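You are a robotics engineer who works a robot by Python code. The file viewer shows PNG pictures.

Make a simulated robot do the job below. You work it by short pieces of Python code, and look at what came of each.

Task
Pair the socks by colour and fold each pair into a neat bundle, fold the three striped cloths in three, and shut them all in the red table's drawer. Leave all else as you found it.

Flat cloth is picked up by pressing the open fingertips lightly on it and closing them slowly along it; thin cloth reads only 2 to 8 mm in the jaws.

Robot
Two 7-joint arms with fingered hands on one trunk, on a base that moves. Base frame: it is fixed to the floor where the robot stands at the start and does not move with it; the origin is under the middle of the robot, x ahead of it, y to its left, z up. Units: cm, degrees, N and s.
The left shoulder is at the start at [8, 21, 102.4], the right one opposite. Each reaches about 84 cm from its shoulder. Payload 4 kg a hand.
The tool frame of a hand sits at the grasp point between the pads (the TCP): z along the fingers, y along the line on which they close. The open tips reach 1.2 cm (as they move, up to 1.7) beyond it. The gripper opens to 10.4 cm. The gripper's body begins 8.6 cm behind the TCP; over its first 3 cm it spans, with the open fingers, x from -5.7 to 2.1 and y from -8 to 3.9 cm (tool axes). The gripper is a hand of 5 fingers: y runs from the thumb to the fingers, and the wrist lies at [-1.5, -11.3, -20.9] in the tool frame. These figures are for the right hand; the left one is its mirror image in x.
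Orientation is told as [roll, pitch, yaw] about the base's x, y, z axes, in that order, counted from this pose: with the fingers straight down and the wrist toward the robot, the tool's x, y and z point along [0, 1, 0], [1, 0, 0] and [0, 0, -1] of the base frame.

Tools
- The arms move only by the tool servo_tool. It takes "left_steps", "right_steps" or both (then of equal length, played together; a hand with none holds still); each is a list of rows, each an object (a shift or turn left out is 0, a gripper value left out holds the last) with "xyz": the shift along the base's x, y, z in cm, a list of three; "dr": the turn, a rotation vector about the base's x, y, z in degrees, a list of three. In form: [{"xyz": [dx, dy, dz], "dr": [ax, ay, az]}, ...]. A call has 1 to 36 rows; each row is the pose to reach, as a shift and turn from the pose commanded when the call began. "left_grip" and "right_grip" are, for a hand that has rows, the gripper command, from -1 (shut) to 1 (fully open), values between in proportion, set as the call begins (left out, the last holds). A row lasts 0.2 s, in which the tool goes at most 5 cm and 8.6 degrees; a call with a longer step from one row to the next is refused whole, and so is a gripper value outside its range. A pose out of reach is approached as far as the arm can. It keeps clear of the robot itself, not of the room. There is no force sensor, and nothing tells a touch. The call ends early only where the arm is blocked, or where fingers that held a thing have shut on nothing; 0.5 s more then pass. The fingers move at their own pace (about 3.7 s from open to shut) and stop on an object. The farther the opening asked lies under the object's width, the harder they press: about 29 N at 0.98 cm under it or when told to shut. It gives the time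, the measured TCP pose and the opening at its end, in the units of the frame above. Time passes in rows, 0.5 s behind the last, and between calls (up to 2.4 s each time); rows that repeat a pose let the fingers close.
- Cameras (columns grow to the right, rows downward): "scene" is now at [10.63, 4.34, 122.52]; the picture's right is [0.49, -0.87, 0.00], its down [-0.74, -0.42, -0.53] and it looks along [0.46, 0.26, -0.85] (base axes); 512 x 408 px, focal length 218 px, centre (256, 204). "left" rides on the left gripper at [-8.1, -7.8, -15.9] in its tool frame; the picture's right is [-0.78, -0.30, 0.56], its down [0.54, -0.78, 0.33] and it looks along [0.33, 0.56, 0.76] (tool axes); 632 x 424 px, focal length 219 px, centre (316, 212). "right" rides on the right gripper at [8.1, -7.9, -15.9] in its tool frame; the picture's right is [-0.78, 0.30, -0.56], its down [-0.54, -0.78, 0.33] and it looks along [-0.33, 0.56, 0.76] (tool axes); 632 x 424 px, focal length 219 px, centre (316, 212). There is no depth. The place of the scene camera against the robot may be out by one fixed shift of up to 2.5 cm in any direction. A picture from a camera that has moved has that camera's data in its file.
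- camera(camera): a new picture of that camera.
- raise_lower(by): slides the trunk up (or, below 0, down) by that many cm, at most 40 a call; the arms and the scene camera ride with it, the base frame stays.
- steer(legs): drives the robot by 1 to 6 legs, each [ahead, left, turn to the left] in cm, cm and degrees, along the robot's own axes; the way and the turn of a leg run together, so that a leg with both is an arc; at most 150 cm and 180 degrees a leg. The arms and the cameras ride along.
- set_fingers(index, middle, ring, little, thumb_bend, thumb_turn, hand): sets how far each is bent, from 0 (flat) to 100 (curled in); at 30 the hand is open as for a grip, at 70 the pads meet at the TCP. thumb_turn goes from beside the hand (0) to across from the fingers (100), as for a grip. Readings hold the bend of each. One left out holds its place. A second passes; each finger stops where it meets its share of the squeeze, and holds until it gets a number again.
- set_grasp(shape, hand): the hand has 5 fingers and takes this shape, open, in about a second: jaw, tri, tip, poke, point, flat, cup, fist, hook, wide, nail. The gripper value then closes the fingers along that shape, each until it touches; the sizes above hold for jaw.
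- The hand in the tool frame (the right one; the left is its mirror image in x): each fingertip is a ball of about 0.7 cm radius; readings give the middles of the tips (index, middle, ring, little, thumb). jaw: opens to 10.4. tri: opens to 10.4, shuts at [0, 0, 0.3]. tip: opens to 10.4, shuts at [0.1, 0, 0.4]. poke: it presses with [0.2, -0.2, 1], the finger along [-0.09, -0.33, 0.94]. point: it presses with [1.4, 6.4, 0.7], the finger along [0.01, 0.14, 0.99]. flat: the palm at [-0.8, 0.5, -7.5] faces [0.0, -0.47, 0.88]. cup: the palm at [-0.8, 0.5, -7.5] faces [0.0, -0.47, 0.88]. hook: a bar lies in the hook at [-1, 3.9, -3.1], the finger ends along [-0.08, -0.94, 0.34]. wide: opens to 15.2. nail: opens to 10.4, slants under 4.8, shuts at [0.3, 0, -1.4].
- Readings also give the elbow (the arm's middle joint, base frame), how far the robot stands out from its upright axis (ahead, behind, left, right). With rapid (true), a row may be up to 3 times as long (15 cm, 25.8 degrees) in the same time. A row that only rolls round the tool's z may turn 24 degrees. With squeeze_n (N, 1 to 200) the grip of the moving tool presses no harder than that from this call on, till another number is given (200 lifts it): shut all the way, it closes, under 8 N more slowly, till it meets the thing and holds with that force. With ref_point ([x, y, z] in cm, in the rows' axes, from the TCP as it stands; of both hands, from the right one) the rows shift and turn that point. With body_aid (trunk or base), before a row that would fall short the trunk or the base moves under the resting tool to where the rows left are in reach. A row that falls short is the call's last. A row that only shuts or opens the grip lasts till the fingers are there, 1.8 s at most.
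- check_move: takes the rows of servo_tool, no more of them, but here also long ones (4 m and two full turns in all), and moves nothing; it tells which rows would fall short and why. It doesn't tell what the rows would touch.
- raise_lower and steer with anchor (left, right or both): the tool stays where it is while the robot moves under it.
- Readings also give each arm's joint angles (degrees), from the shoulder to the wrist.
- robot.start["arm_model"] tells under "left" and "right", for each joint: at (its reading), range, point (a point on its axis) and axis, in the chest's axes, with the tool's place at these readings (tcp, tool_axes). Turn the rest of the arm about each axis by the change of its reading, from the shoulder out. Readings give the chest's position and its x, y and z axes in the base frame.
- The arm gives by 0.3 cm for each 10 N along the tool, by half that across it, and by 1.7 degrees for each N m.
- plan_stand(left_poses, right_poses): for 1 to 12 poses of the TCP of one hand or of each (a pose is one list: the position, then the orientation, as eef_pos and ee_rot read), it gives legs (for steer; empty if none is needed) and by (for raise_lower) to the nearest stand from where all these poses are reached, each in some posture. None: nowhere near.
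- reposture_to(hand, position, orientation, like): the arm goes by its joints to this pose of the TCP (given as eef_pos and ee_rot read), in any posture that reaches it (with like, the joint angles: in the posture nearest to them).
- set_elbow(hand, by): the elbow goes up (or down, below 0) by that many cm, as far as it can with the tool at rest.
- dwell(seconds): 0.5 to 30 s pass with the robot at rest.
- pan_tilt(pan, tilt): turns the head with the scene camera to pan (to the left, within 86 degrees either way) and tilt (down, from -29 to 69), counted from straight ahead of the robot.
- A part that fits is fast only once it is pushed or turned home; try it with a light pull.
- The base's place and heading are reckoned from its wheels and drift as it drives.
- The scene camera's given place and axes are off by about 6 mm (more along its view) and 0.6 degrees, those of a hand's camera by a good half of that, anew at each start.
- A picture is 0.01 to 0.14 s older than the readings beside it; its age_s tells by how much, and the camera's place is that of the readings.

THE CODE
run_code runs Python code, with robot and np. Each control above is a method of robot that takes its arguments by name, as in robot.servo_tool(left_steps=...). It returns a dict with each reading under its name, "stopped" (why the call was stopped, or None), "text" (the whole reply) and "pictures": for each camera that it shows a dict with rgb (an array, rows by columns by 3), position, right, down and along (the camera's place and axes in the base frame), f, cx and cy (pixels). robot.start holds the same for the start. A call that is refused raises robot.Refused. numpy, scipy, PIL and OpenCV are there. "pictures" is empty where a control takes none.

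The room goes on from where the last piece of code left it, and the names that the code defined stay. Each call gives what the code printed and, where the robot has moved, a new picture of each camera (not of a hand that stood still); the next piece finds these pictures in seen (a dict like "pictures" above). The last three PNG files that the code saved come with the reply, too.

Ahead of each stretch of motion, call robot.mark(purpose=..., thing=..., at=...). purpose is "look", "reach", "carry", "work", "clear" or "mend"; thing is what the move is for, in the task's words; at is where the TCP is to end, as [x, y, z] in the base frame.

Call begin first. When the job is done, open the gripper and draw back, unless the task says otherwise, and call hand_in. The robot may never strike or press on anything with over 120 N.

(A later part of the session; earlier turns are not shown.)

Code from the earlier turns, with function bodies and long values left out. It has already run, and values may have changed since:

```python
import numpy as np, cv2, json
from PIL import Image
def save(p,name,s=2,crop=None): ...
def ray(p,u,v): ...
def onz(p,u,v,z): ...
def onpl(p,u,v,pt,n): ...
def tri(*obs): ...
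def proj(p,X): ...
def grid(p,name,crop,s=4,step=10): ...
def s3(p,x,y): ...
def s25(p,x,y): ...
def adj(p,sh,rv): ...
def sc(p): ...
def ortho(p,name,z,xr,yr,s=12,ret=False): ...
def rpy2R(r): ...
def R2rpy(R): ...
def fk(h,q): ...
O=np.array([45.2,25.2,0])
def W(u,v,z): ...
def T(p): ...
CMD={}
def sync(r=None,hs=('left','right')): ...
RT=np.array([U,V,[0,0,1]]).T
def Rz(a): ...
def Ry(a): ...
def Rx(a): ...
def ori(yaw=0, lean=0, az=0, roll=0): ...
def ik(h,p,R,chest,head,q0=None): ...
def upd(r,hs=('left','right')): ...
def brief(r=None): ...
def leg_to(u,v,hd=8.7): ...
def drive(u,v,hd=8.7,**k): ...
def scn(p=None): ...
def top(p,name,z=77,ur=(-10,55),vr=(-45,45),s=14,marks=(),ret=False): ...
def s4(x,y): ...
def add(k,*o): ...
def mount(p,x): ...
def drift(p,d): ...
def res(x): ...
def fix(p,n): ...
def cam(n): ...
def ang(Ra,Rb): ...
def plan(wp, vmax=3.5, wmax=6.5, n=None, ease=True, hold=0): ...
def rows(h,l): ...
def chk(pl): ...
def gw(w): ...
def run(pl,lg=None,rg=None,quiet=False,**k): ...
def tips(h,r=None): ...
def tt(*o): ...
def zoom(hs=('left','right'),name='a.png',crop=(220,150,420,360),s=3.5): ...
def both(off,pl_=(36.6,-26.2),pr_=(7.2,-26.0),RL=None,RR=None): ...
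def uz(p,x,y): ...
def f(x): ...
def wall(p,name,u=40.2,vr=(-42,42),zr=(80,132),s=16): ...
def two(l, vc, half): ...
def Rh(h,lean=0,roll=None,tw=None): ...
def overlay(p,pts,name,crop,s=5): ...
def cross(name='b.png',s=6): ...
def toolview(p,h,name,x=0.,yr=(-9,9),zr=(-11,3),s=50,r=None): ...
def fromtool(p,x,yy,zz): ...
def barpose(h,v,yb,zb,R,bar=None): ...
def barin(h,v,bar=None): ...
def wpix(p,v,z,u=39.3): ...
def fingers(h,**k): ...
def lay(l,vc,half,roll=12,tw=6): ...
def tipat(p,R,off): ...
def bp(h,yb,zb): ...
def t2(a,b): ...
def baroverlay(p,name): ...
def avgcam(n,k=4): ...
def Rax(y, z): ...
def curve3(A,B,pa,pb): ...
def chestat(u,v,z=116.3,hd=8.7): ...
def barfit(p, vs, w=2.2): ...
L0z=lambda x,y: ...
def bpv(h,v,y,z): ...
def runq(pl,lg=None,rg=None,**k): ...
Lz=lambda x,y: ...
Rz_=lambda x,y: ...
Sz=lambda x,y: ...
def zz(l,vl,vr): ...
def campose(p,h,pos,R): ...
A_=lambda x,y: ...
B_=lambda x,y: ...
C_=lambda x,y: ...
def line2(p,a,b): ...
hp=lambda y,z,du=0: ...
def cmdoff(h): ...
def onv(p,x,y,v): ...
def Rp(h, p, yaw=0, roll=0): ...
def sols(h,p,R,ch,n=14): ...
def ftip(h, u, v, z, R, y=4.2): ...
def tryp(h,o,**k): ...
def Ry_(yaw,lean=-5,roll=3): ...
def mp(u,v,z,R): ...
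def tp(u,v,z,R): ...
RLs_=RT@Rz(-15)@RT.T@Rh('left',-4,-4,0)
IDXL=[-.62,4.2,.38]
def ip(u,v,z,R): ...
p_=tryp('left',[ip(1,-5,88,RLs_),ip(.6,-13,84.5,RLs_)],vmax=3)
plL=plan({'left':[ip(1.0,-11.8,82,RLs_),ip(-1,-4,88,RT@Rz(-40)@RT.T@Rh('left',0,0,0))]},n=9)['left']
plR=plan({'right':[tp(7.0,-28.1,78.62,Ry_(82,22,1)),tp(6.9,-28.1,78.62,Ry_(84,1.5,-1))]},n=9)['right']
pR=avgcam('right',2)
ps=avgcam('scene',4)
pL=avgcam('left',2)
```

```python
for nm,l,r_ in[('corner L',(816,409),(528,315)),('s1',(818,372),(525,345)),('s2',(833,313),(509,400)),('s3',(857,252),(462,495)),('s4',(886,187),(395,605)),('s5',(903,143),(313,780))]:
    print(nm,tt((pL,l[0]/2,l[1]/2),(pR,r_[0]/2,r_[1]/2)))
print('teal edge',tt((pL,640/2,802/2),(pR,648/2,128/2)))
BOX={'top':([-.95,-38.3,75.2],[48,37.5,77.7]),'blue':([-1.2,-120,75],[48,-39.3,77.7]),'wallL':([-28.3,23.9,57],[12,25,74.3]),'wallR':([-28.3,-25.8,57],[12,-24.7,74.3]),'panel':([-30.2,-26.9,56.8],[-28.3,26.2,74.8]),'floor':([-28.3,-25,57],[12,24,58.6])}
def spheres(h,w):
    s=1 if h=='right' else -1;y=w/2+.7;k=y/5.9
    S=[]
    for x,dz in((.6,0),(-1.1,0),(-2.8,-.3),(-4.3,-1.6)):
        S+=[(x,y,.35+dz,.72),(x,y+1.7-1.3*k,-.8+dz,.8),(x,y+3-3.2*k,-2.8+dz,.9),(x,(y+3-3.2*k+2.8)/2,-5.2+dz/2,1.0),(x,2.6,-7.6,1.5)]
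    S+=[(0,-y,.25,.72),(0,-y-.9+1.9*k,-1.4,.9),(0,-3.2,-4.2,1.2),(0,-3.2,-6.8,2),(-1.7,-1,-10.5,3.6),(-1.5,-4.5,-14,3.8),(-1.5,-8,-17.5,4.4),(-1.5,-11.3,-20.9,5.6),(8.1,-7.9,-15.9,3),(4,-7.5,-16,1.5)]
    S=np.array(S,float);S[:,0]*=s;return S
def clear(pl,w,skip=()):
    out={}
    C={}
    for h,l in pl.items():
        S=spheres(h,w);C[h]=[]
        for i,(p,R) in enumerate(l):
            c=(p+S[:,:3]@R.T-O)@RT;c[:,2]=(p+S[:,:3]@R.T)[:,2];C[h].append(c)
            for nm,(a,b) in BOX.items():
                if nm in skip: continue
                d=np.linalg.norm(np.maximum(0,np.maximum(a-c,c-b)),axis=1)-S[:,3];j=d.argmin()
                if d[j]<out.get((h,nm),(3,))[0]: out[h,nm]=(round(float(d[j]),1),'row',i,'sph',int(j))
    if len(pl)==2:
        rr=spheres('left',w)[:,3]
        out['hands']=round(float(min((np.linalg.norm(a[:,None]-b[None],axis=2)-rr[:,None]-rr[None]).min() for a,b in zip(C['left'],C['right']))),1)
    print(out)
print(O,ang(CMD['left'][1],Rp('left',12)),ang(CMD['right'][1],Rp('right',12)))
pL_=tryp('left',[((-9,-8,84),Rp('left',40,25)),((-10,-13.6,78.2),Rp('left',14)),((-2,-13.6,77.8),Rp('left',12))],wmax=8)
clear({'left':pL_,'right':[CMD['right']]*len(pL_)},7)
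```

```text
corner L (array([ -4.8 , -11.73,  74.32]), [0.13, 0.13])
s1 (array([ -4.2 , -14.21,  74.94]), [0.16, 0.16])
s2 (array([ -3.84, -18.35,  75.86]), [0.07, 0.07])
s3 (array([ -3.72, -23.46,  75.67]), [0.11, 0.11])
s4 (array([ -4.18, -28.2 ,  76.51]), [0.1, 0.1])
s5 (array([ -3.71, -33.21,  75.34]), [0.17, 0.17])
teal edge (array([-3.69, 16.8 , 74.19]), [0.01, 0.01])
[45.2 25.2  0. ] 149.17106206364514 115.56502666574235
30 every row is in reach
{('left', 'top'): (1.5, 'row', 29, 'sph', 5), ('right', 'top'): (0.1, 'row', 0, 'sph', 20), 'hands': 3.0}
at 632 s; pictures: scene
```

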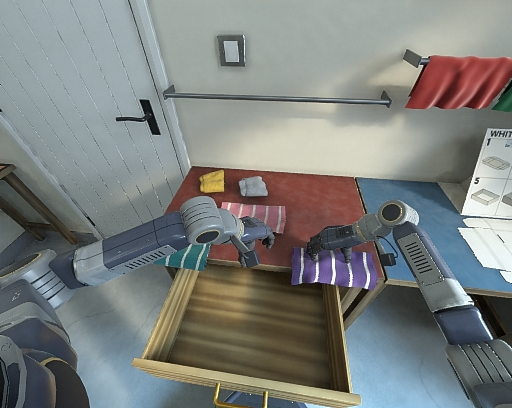

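```python
vL=-13.7
robot.mark(purpose='reach',thing='purple folded cloth',at=list(W(-1.4,vL,76.9)))
pL_=tryp('left',[((-9,-8,85),Rp('left',40,25)),((-10.5,vL,78.5),Rp('left',16,3)),((-8,vL,76.9),Rp('left',12)),((-1.5,vL,76.9),Rp('left',12))],wmax=7.5,vmax=2.2)
clear({'left':pL_,'right':[CMD['right']]*len(pL_)},8.5)
r=run({'left':pL_},lg=gw(8.5))
print(tips('left').round(2))
pR=avgcam('right',2);pL=avgcam('left',2);save(pR,'r.png',4,(170,60,400,290));save(pL,'l.png',3,(200,100,520,400))
```

```text
33 every row is in reach
{('left', 'top'): (2.7, 'row', 32, 'sph', 0), ('right', 'top'): (0.1, 'row', 0, 'sph', 20), 'hands': 2.3}
t 639.0 stopped None base [-48.31  -8.02] 8.4 chest z 116.3
  left [ -1.51 -13.81  76.94] cmd [ -1.5 -13.7  76.9] rpy [ -0.4  77.8 179.7] w 8.48 elb [-12.   9. 108.] q [ -11.   72. -122.   83.   32.  -74.  -58.]
  right [  2.53 -22.03  79.22] cmd [  2.41 -22.11  78.9 ] rpy [-1.3 -1.8 86.8] w 8.75 elb [-26. -42.  94.] q [ 36.  43. -52.  71.  70. -86. -72.]
[[ -2.15 -13.17  72.04]
 [ -2.19 -14.81  71.96]
 [ -2.55 -16.68  71.99]
 [ -4.11 -18.19  72.37]
 [ -0.12 -13.85  81.94]]
at 639 s; pictures: scene, left, r.png, l.png
```

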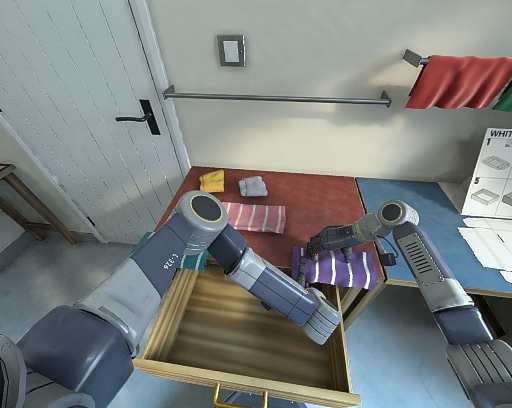

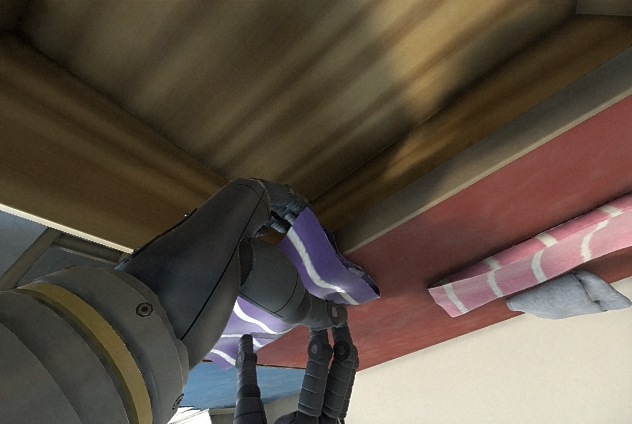

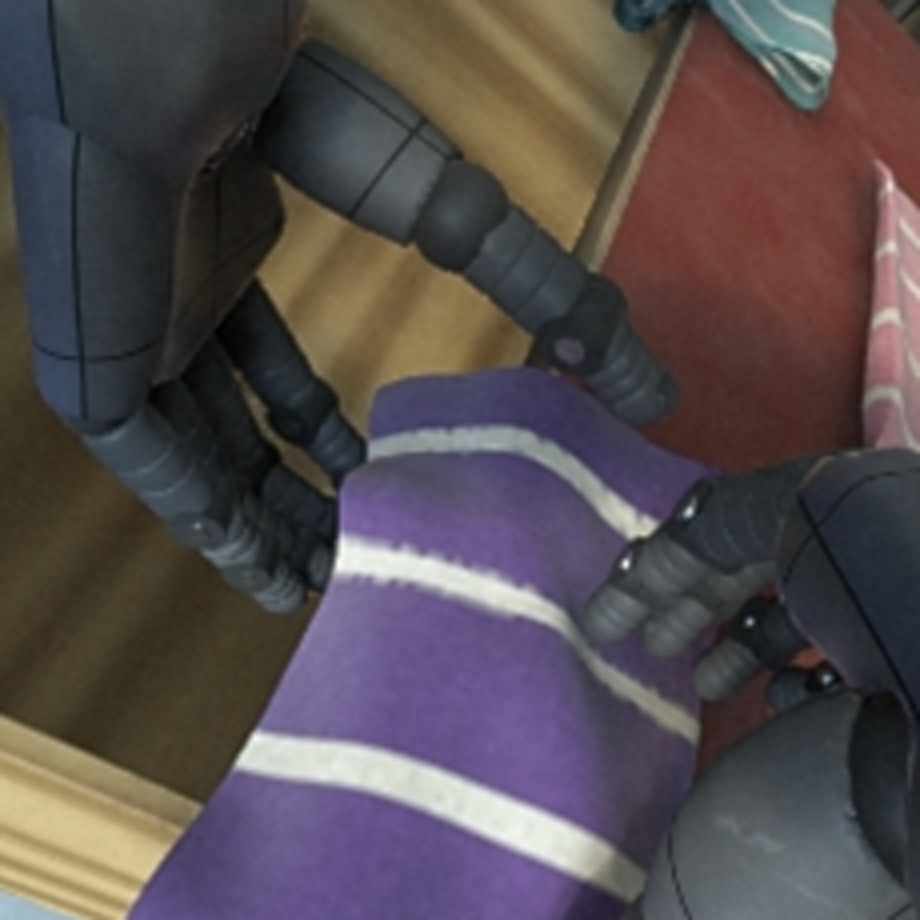

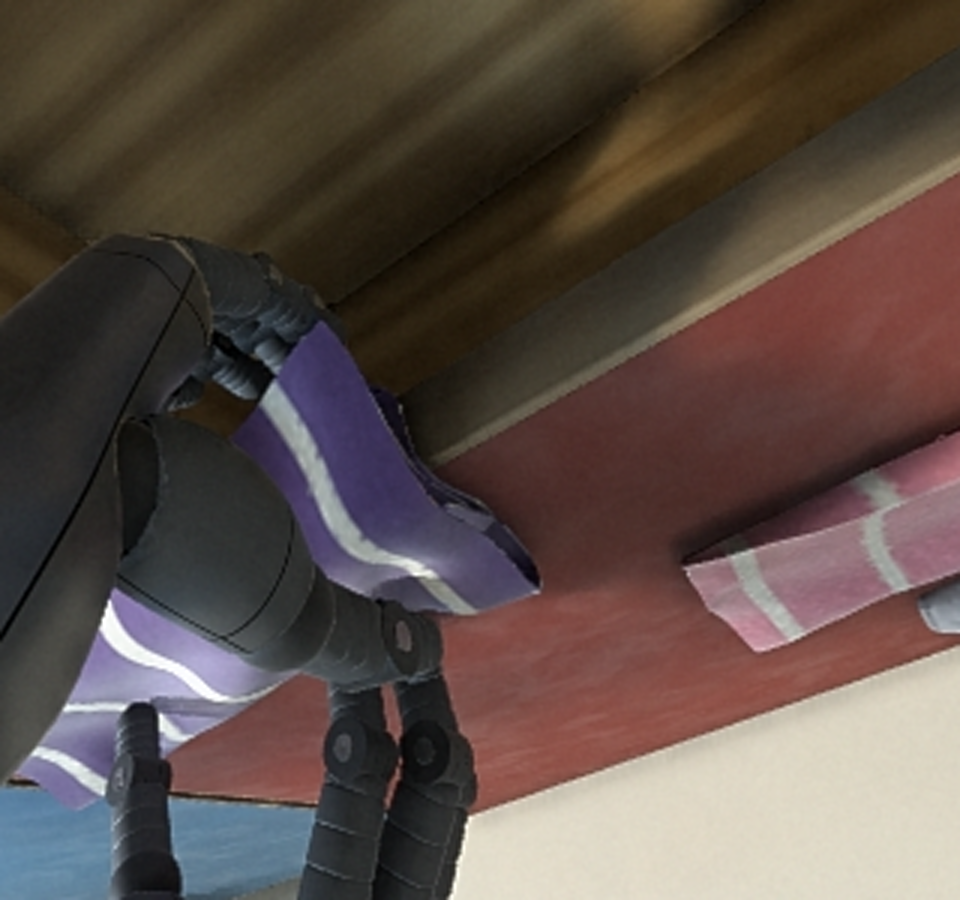

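```python
oL=campose(pL,'left',(-3.77,-.89,88.37),RT@Rz(-40)@RT.T@Rh('left',0,0,0))
print('top corner',tt((oL,816/2,409/2),(pL,200+322/3,100+320/3)))
print('lower corner',tt((oL,769/2,394/2),(pL,200+392/3,100+393/3)))
for q in[(450,458),(950,183)]:
    print(T(onz(pL,200+q[0]/3,100+q[1]/3,77.7)) if True else 0)
save(pL,'l.png',9,(285,195,375,285))
```

```text
top corner (array([ -5.83, -10.84,  76.62]), [0.19, 0.19])
lower corner (array([ -2.58, -11.05,  76.94]), [0.21, 0.21])
[  0.3  -11.38  77.7 ]
[ 0.59  2.14 77.7 ]
at 639 s; pictures: l.png
```

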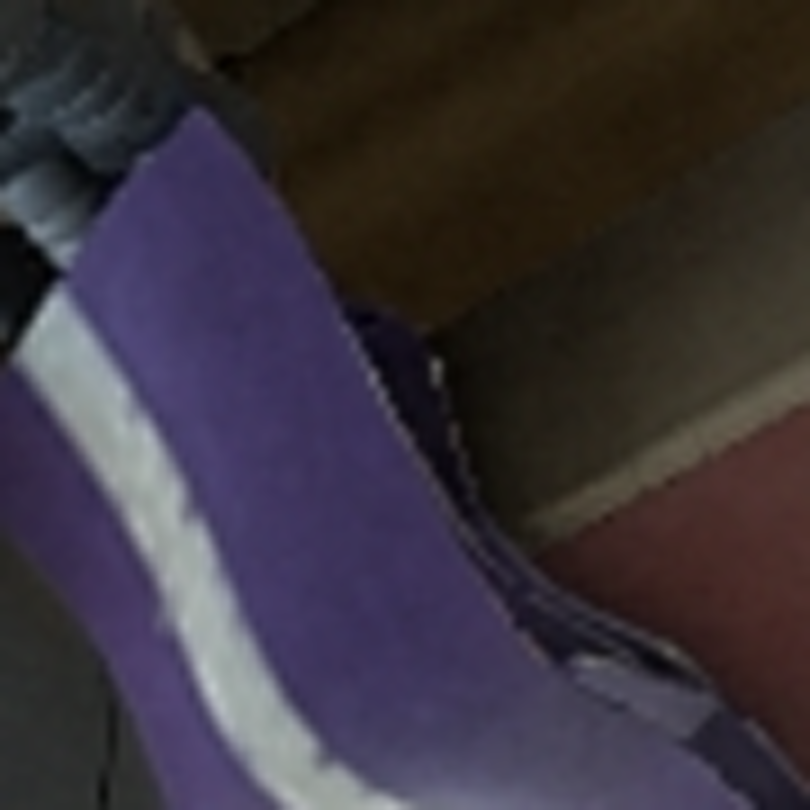

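```python
save(pR,'r.png',10,(290,60,360,160));save(pL,'l.png',5,(330,130,530,270))
```

```text
at 639 s; pictures: r.png, l.png
```

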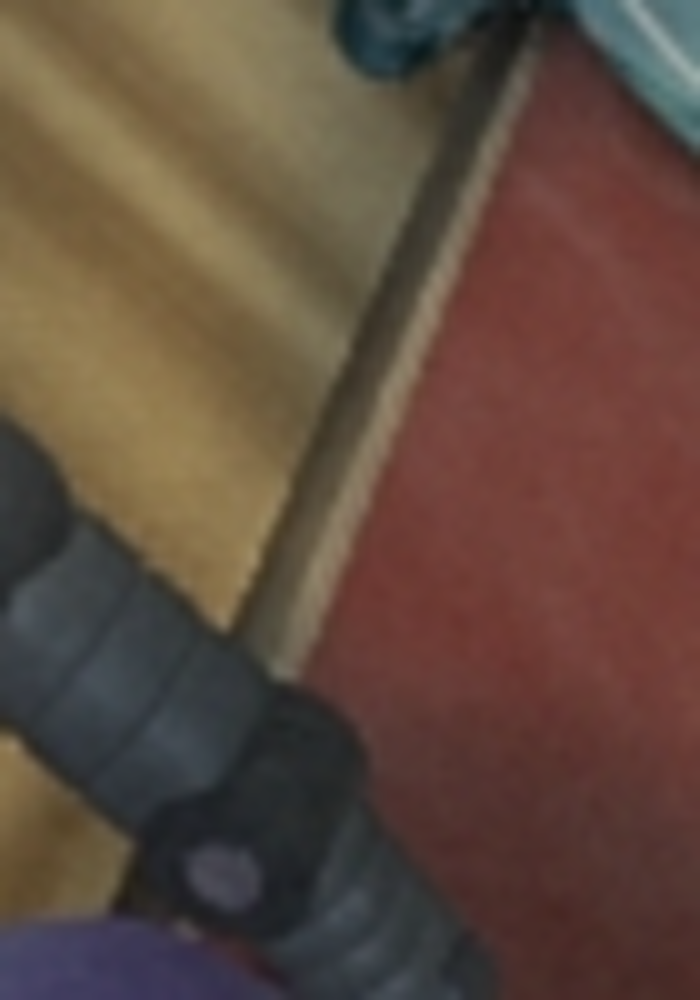

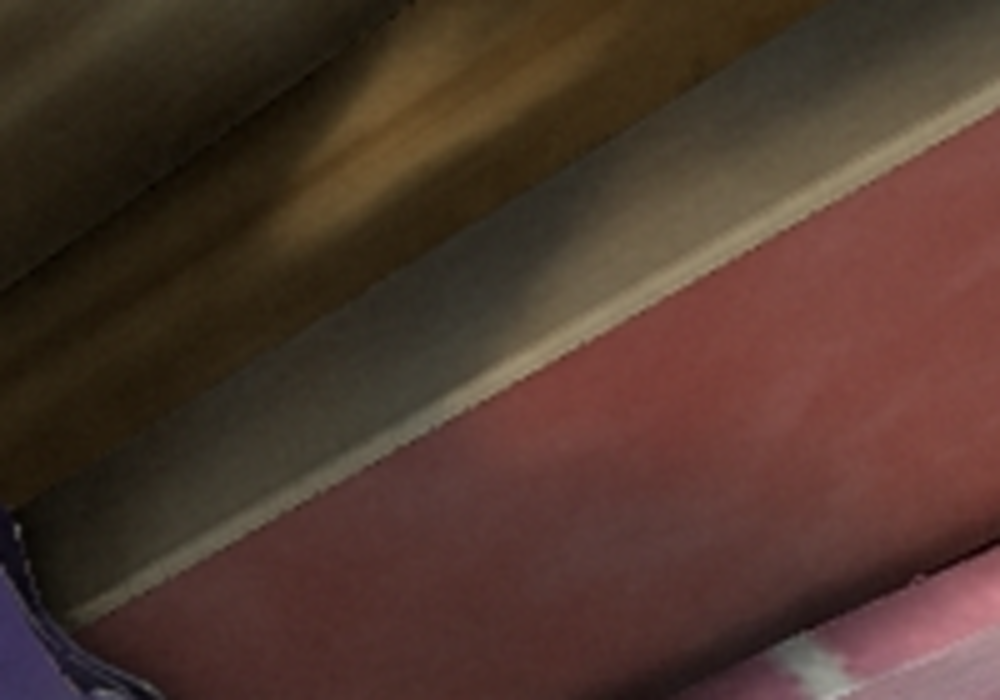

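```python
A_=lambda x,y:(290+(x+.5)/10-.5,60+(y+.5)/10-.5);B_=lambda x,y:(330+(x+.5)/5-.5,130+(y+.5)/5-.5)
def edge(Ls,vs=(-8,0)):
    for v in vs:
        M=np.array([[n[0],n[2]] for n,d in Ls]);b=np.array([d-n[1]*v for n,d in Ls]);print(v,np.linalg.lstsq(M,b,rcond=None)[0].round(2),end='; ')
    print()
edge([line2(pR,A_(300,670),A_(545,35)),line2(pL,B_(80,628),B_(998,105))])
edge([line2(pR,A_(272,660),A_(525,30)),line2(pL,B_(70,608),B_(998,75))])
edge([line2(pR,A_(230,625),A_(490,30)),line2(pL,B_(25,508),B_(825,2))])
print(T(pL['position']),T(pR['position']))
a=np.asarray(pR['rgb']).copy()
a=cv2.resize(a[60:290,170:400],None,fx=4,fy=4,interpolation=cv2.INTER_CUBIC)
for t in tips('left'):
    q=proj(pR,W(*t));cv2.circle(a,(int((q[0]-170+.5)*4),int((q[1]-60+.5)*4)),5,(255,255,0),-1)
Image.fromarray(a).save('r.png')
a=cv2.resize(np.asarray(pL['rgb'])[160:400,200:420],None,fx=4,fy=4,interpolation=cv2.INTER_CUBIC)
for t in list(tips('left'))+list(tips('right')):
    q=proj(pL,W(*t));cv2.circle(a,(int((q[0]-200+.5)*4),int((q[1]-160+.5)*4)),5,(255,255,0),-1)
Image.fromarray(a).save('l.png')
```

```text
-8 [-1.58 78.97]; 0 [-1.61 78.97]; 
-8 [-1.89 78.78]; 0 [-1.93 78.82]; 
-8 [-1.96 76.59]; 0 [-1.92 76.49]; 
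[-15.33  -5.46  88.28] [ -6.78 -29.8   94.63]
at 639 s; pictures: r.png, l.png
```

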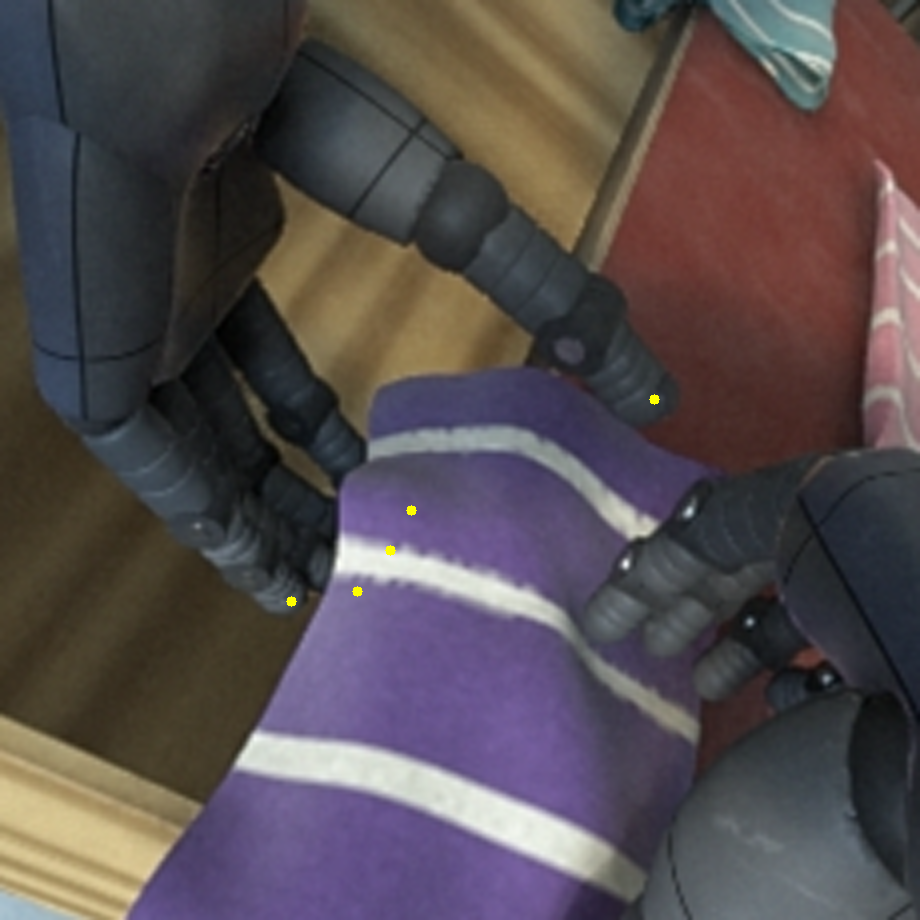

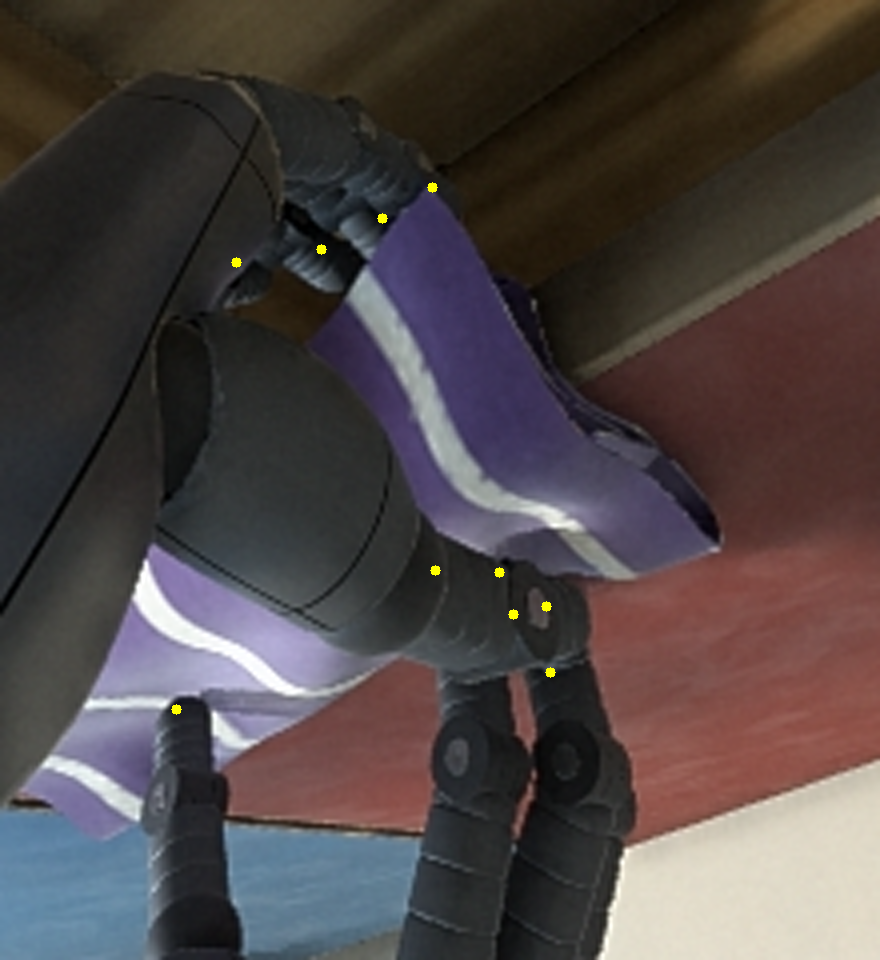

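```python
vL=-13.4
robot.mark(purpose='carry',thing='purple folded cloth (slide to the table edge)',at=list(W(*tp(.9,-28.1,78.62,Ry_(92,1.5,-1))[0])))
r=run(plan({'right':[tp(.9,-28.1,78.62,Ry_(92,1.5,-1))],'left':[((-2.1,vL,76.7),Rp('left',12))]},n=6))
print(tips('right').round(2),tips('left').round(2))
pR=avgcam('right',2);pL=avgcam('left',2);save(pR,'r.png',4,(170,60,400,290));save(pL,'l.png',7,(255,170,395,310))
```

```text
t 640.5 stopped None base [-48.31  -8.02] 8.4 chest z 116.3
  left [ -2.1  -13.49  76.69] cmd [ -2.1 -13.4  76.7] rpy [ -0.4  77.8 179.7] w 8.48 elb [-12.   9. 108.] q [ -11.   72. -123.   84.   32.  -75.  -57.]
  right [  0.49 -22.1   79.21] cmd [  0.39 -22.13  78.9 ] rpy [-1.2 -1.9 91.9] w 8.78 elb [-26. -42.  93.] q [ 38.  42. -53.  74.  70. -90. -75.]
[[ -0.28 -18.01  79.06]
 [  1.56 -17.2   78.92]
 [  3.09 -17.81  79.42]
 [  4.56 -17.78  80.64]
 [  1.22 -28.24  79.02]] [[ -2.75 -12.85  71.79]
 [ -2.79 -14.49  71.71]
 [ -3.15 -16.35  71.74]
 [ -4.71 -17.86  72.12]
 [ -0.72 -13.52  81.69]]
at 641 s; pictures: scene, right, left, r.png, l.png
```

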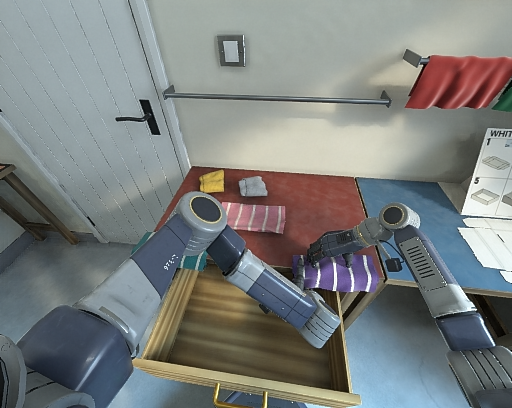

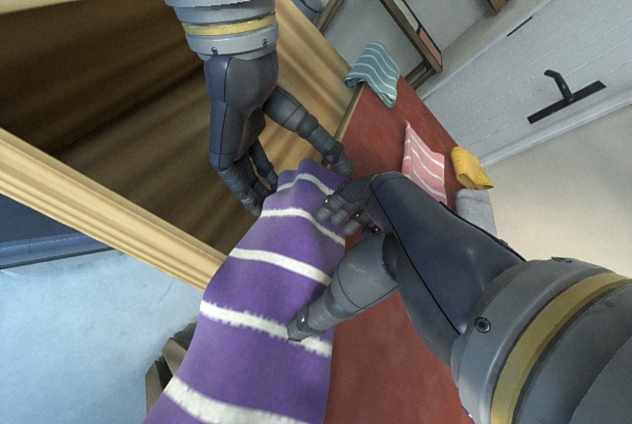

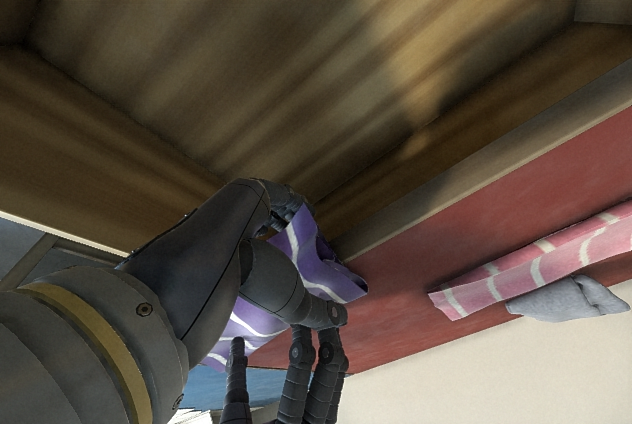

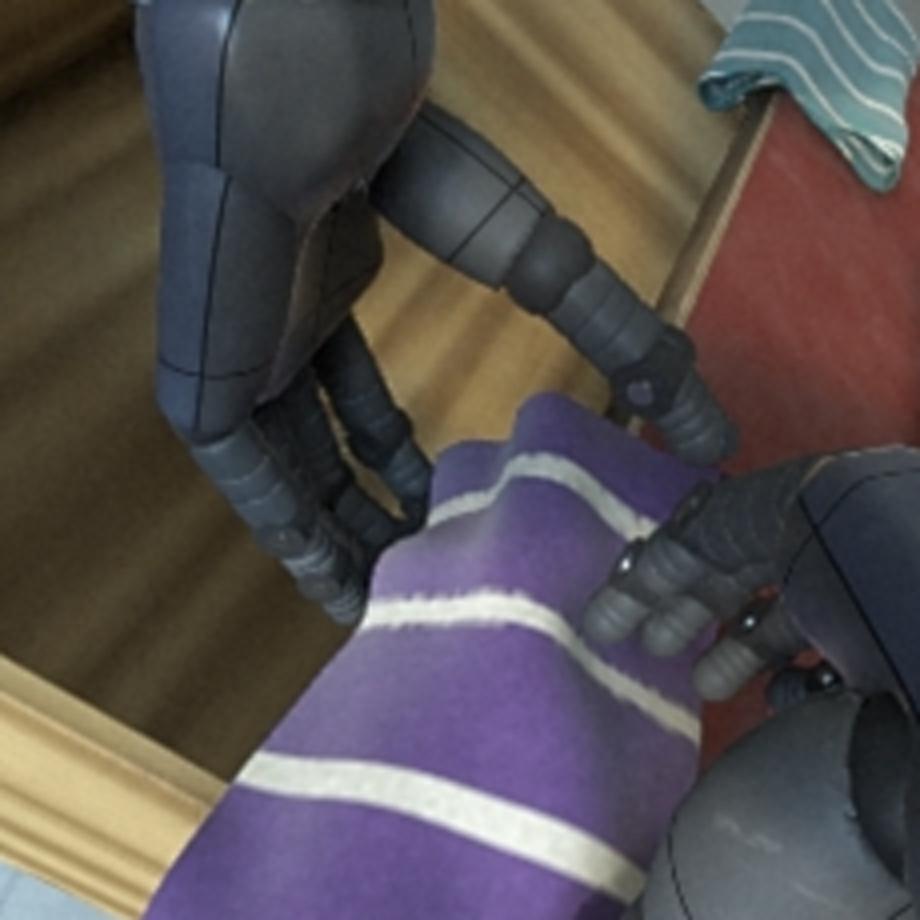

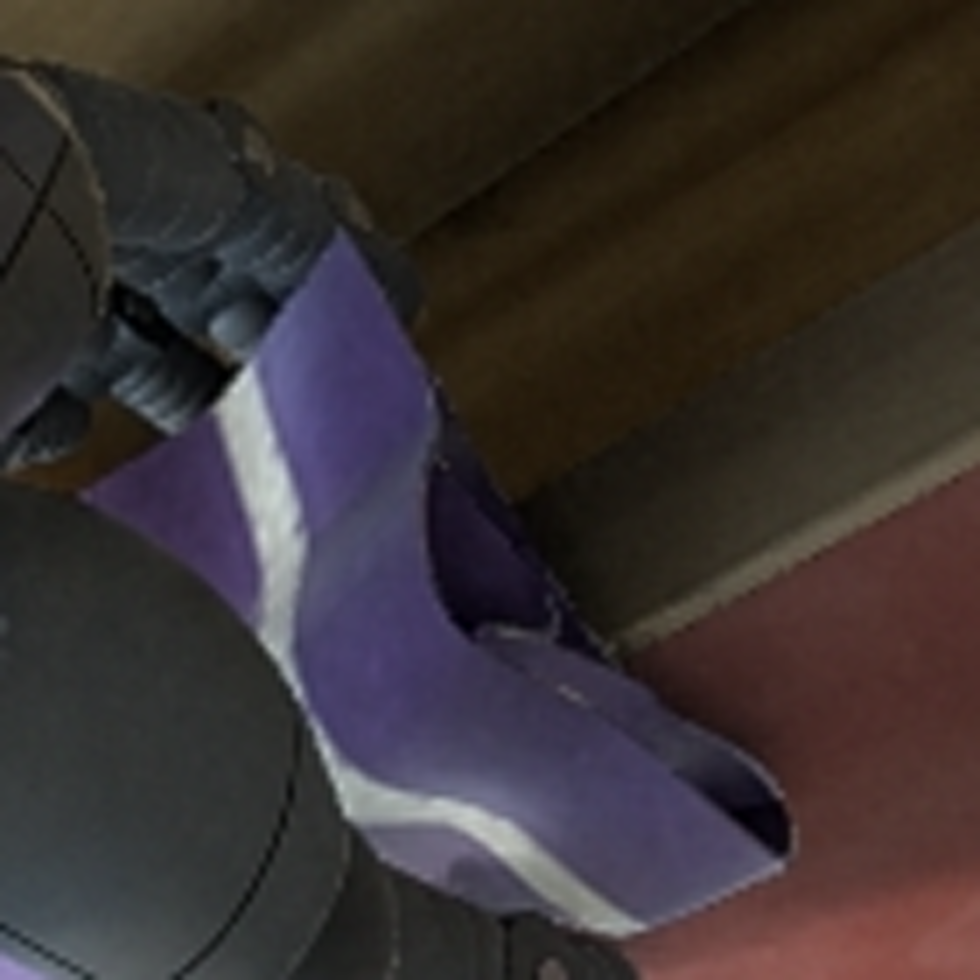

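```python
def clampplan(hs,uf,zt,z0,n=17,p=12):
    # uf: u of table face, zt: z of table top in the hand's frame
    o={}
    for h,v in hs.items():
        l=[]
        for i in range(n):
            s=min(1,(i+1)/(n-2))
            u=uf-.25-.85*s-.8*max(0,(s-.6)/.4)**1.5;z=z0+(zt+.1-z0)*s
            l.append((W(u,v,z),Rp(h,p)))
        o[h]=l
    return o
robot.mark(purpose='reach',thing='purple folded cloth (clamp)',at=list(W(-3.8,vL,78.9)))
r=runq(clampplan({'left':vL},-1.9,78.7,76.7),lg=-1,squeeze_n=200)
print(r['left_fingertips'],tips('left').round(2))
pR=avgcam('right',2);pL=avgcam('left',2);save(pR,'r.png',5,(190,80,380,260));save(pL,'l.png',7,(255,170,395,310))
```

```text
t 644.4 stopped None base [-48.31  -8.02] 8.4 chest z 116.3
  left [ -3.78 -13.54  78.78] cmd [ -3.8 -13.4  78.8] rpy [ -0.7  77.7 179.3] w 0.0 elb [-11.   9. 109.] q [ -11.   74. -121.   89.   33.  -79.  -56.]
  right [  0.42 -22.07  79.21] cmd [  0.39 -22.13  78.9 ] rpy [-1.1 -1.9 92. ] w 8.81 elb [-26. -42.  93.] q [ 38.  42. -53.  74.  70. -90. -76.]
[[-0.64, 0.29, 0.42], [1.13, 0.12, 0.52], [2.77, 0.03, -0.02], [4.27, 3.92, -1.09], [-0.07, -1.25, 0.24]] [[ -3.43 -12.9   78.41]
 [ -3.3  -14.67  78.55]
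 [ -3.81 -16.31  78.75]
 [ -5.68 -17.8   75.17]
 [ -3.28 -13.48  79.95]]
at 645 s; pictures: scene, left, r.png, l.png
```

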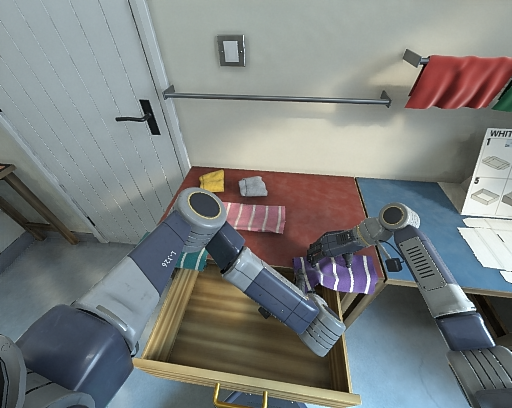

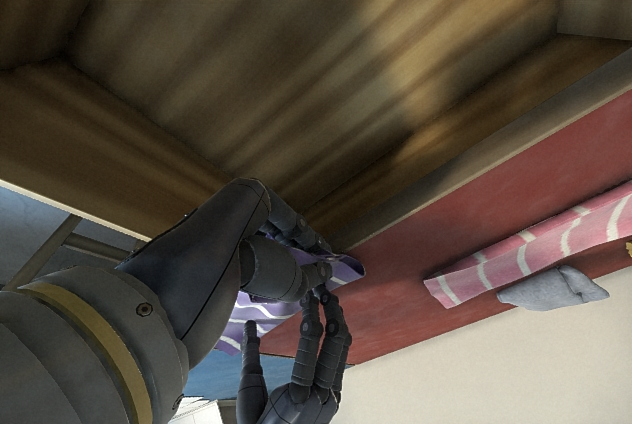

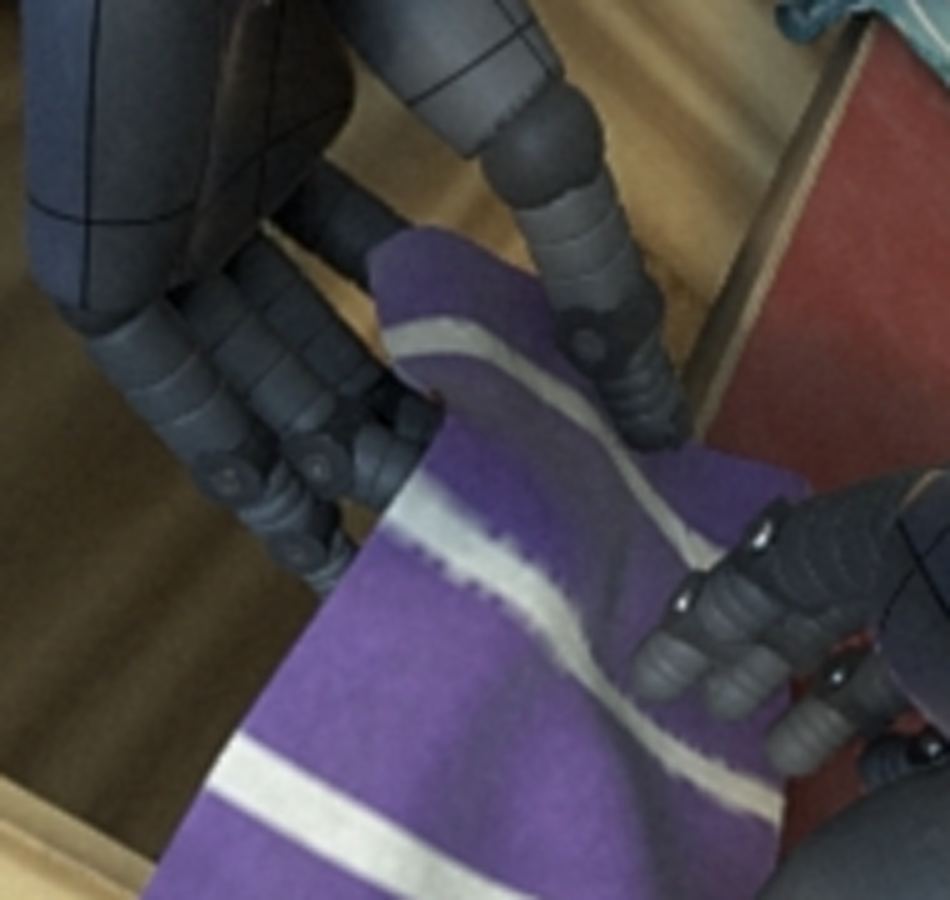

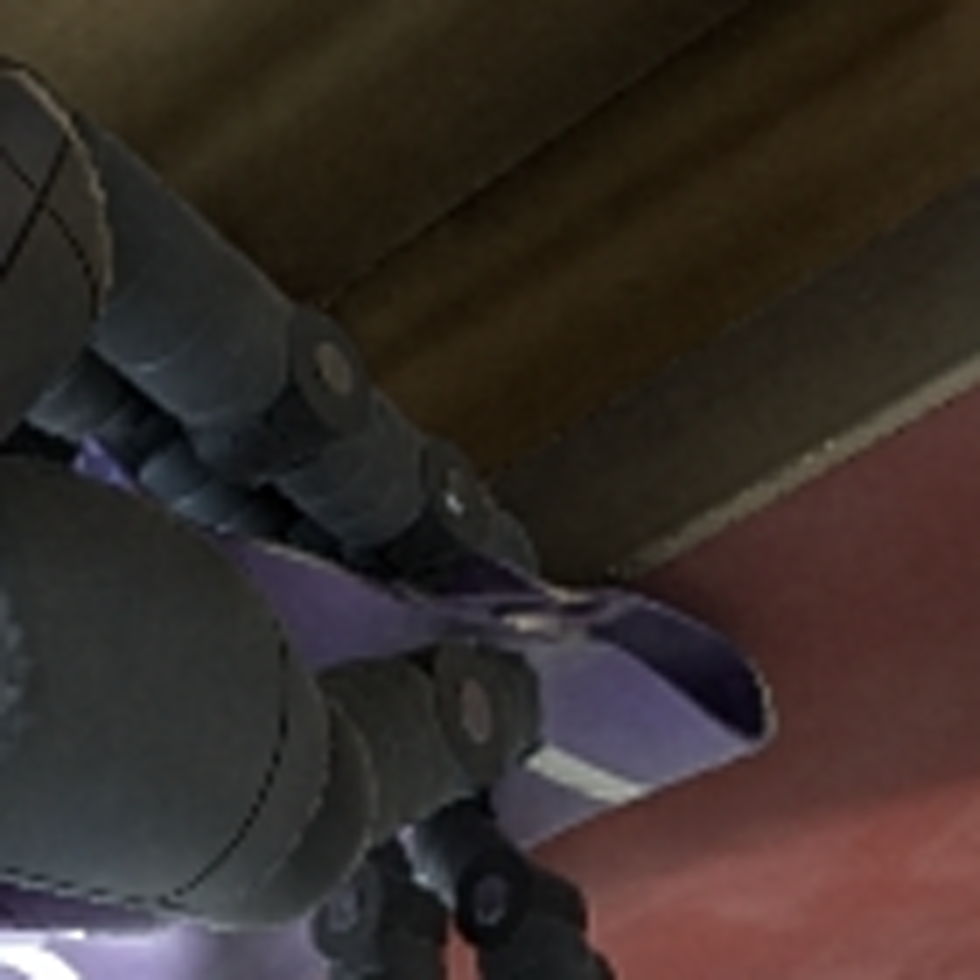

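```python
vR=-33.2
BOX['top']=([-1.9,-38.3,75.6],[48,37.5,77.75])
robot.mark(purpose='reach',thing='purple folded cloth',at=list(W(-2.1,vR,76.6)))
R0_=CMD['right'][1]
pR_=tryp('right',[((0,-24.5,83.5),R0_),((-7,-32,85),Rp('right',48,35)),((-11,vR,79),Rp('right',17,4)),((-8,vR,76.6),Rp('right',12)),((-2.3,vR,76.6),Rp('right',12))],wmax=7.5,vmax=2.2)
clear({'right':pR_,'left':[CMD['left']]*len(pR_)},8.5)
```

```text
32 every row is in reach
{('right', 'top'): (0.8, 'row', 0, 'sph', 20), ('right', 'wallR'): (1.9, 'row', 31, 'sph', 19), ('left', 'top'): (2.4, 'row', 31, 'sph', 0), 'hands': 2.9}
at 645 s; pictures: scene
```

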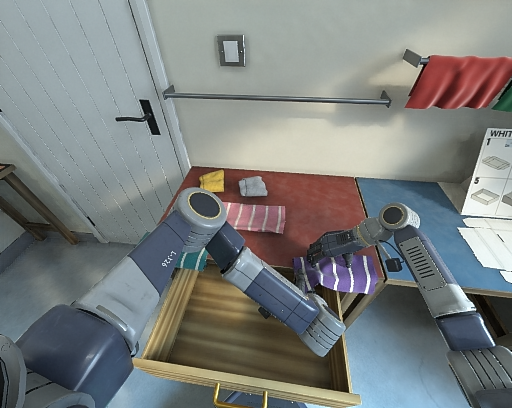

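```python
pR_=tryp('right',[(tuple(T(CMD['right'][0])+[0,0,1.5]),R0_),((0,-24.5,83.8),R0_),((-7,-32,85),Rp('right',48,35)),((-11,vR,79),Rp('right',17,4)),((-8,vR,76.6),Rp('right',12)),((-2.3,vR,76.6),Rp('right',12))],wmax=7.5,vmax=2.2)
r=run({'right':pR_},rg=gw(8.5))
print(tips('right').round(2))
pR=avgcam('right',2);pL=avgcam('left',2);ps=avgcam('scene',2);save(pR,'r.png',5,(210,150,410,330));save(pL,'l.png',7,(170,260,330,400))
```

```text
32 every row is in reach
t 651.6 stopped None base [-48.31  -8.02] 8.4 chest z 116.32
  left [ -3.79 -13.55  78.79] cmd [ -3.8 -13.4  78.8] rpy [ -0.6  77.8 179.4] w 0.0 elb [-11.   9. 109.] q [ -10.   74. -121.   89.   33.  -79.  -56.]
  right [ -2.31 -33.18  76.58] cmd [ -2.3 -33.2  76.6] rpy [   0.    77.6 -179.8] w 8.61 elb [-41. -53.  98.] q [  87.   50. -129.  109.    2.  -50. -119.]
[[ -3.01 -33.82  71.68]
 [ -2.94 -32.09  71.7 ]
 [ -3.32 -30.31  71.69]
 [ -4.98 -28.92  72.08]
 [ -0.84 -33.19  81.38]]
at 652 s; pictures: scene, right, r.png, l.png
```

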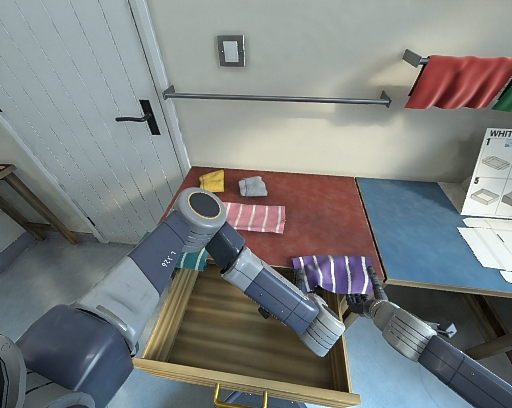

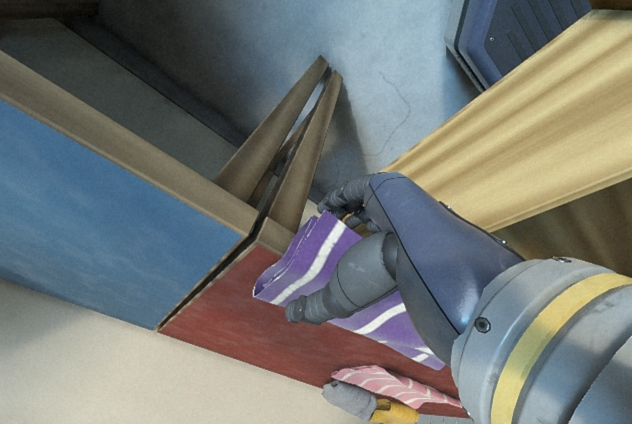

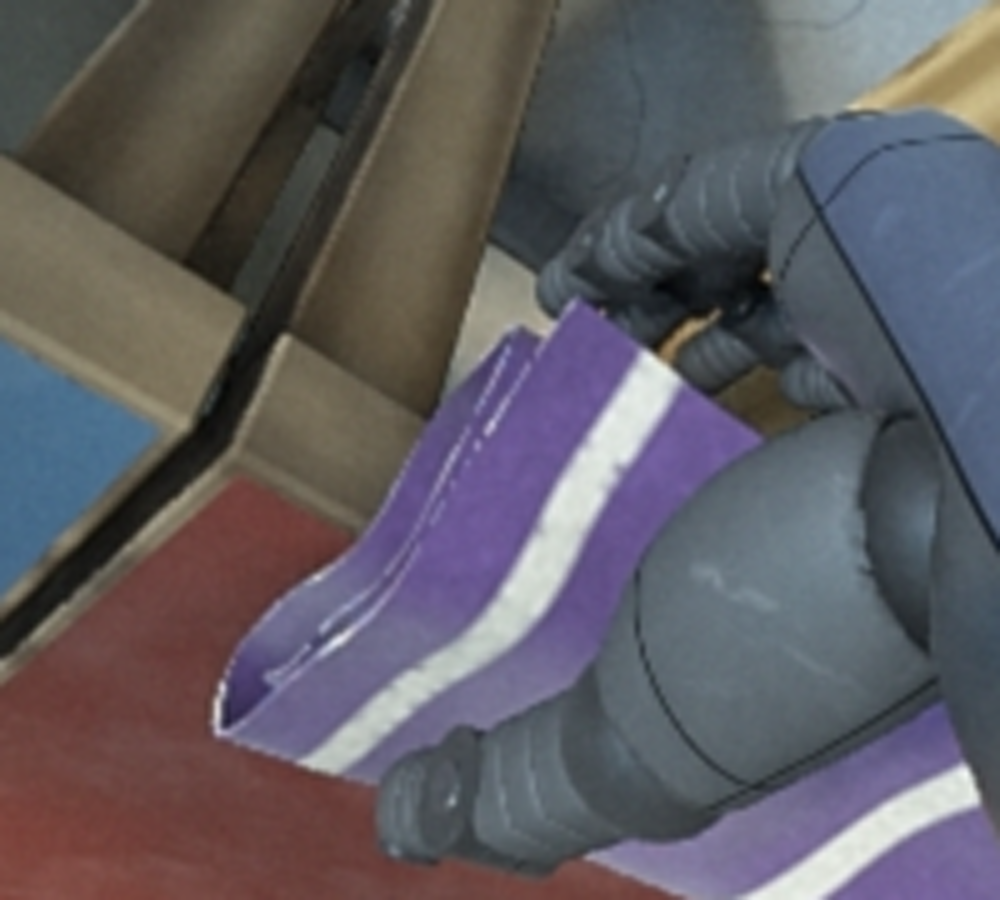

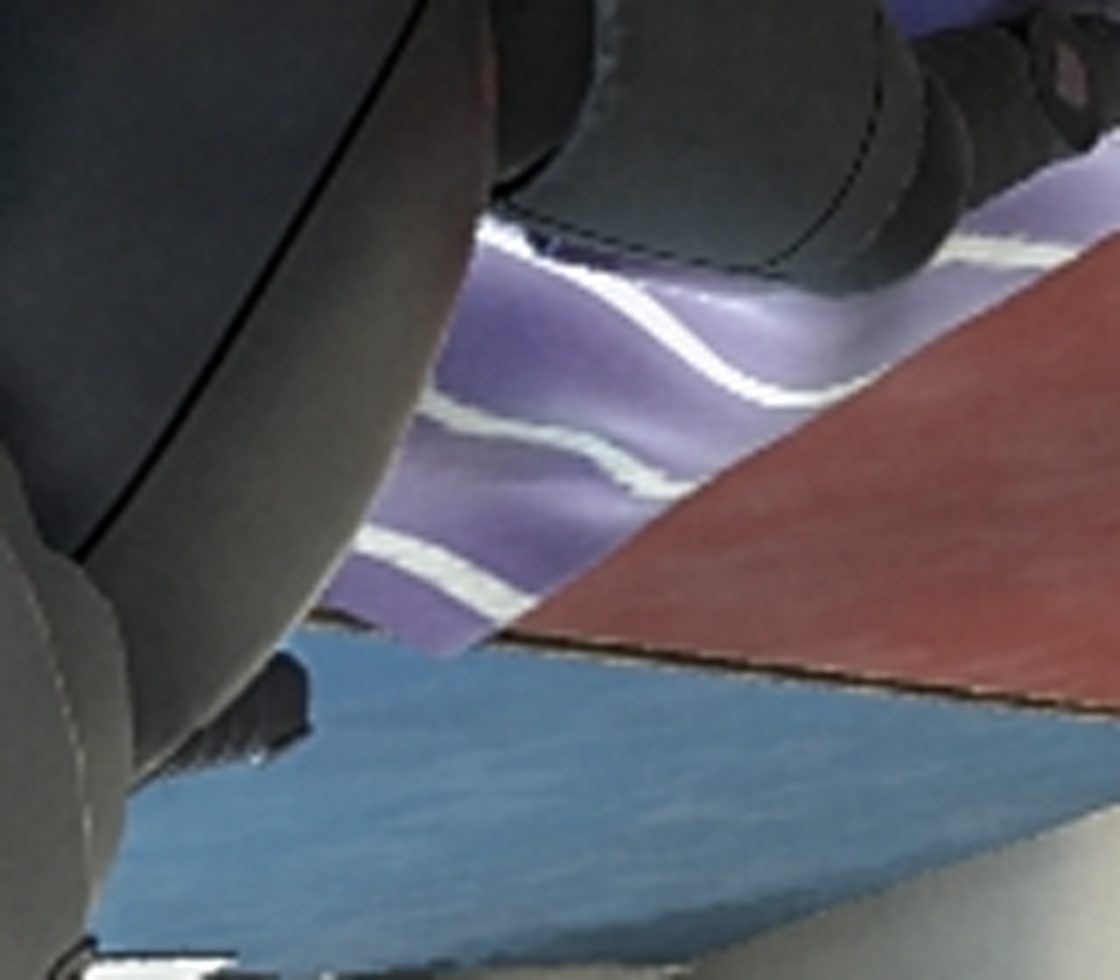

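```python
def onu(p,x,y,u):
    c=T(p['position']);d=ray(p,x,y);d=d[1] if isinstance(d,tuple) else d;d=RT.T@d;return c+d*(u-c[0])/d[0]
print(onu(pR,256.6,245,-1.45),onu(pR,266.6,217,-1.8),onv(pR,314,216,-35.6))
robot.mark(purpose='reach',thing='purple folded cloth (clamp)',at=list(W(-3.7,vR,78.6)))
r=runq(clampplan({'right':vR},-1.85,78.5,76.6),rg=-1,squeeze_n=200)
print(r['right_fingertips'],tips('right').round(2))
pR=avgcam('right',2);ps=avgcam('scene',2);save(pR,'r.png',5,(210,150,410,330));save(ps,'s.png',8,(280,235,400,325))
```

```text
[ -1.45 -38.3   78.11] [ -1.8  -38.61  75.48] [ -4.4  -35.6   74.86]
t 655.5 stopped None base [-48.31  -8.02] 8.4 chest z 116.32
  left [ -3.8  -13.55  78.8 ] cmd [ -3.8 -13.4  78.8] rpy [ -0.6  77.8 179.5] w 0.0 elb [-11.   9. 109.] q [ -10.   74. -121.   89.   33.  -79.  -56.]
  right [ -3.72 -33.2   78.61] cmd [ -3.75 -33.2   78.6 ] rpy [   0.    77.7 -179.8] w 0.0 elb [-42. -54.  99.] q [  89.   53. -130.  115.    2.  -52. -118.]
[[0.63, 0.54, 0.45], [-1.2, 0.26, 0.53], [-2.81, -0.05, 0.12], [-4.3, 0.2, -1.21], [0.03, -1.12, 0.38]] [[ -3.4  -33.83  77.99]
 [ -3.27 -32.    78.24]
 [ -3.61 -30.39  78.63]
 [ -4.96 -28.9   78.67]
 [ -3.11 -33.23  79.62]]
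at 656 s; pictures: scene, right, r.png, s.png
```

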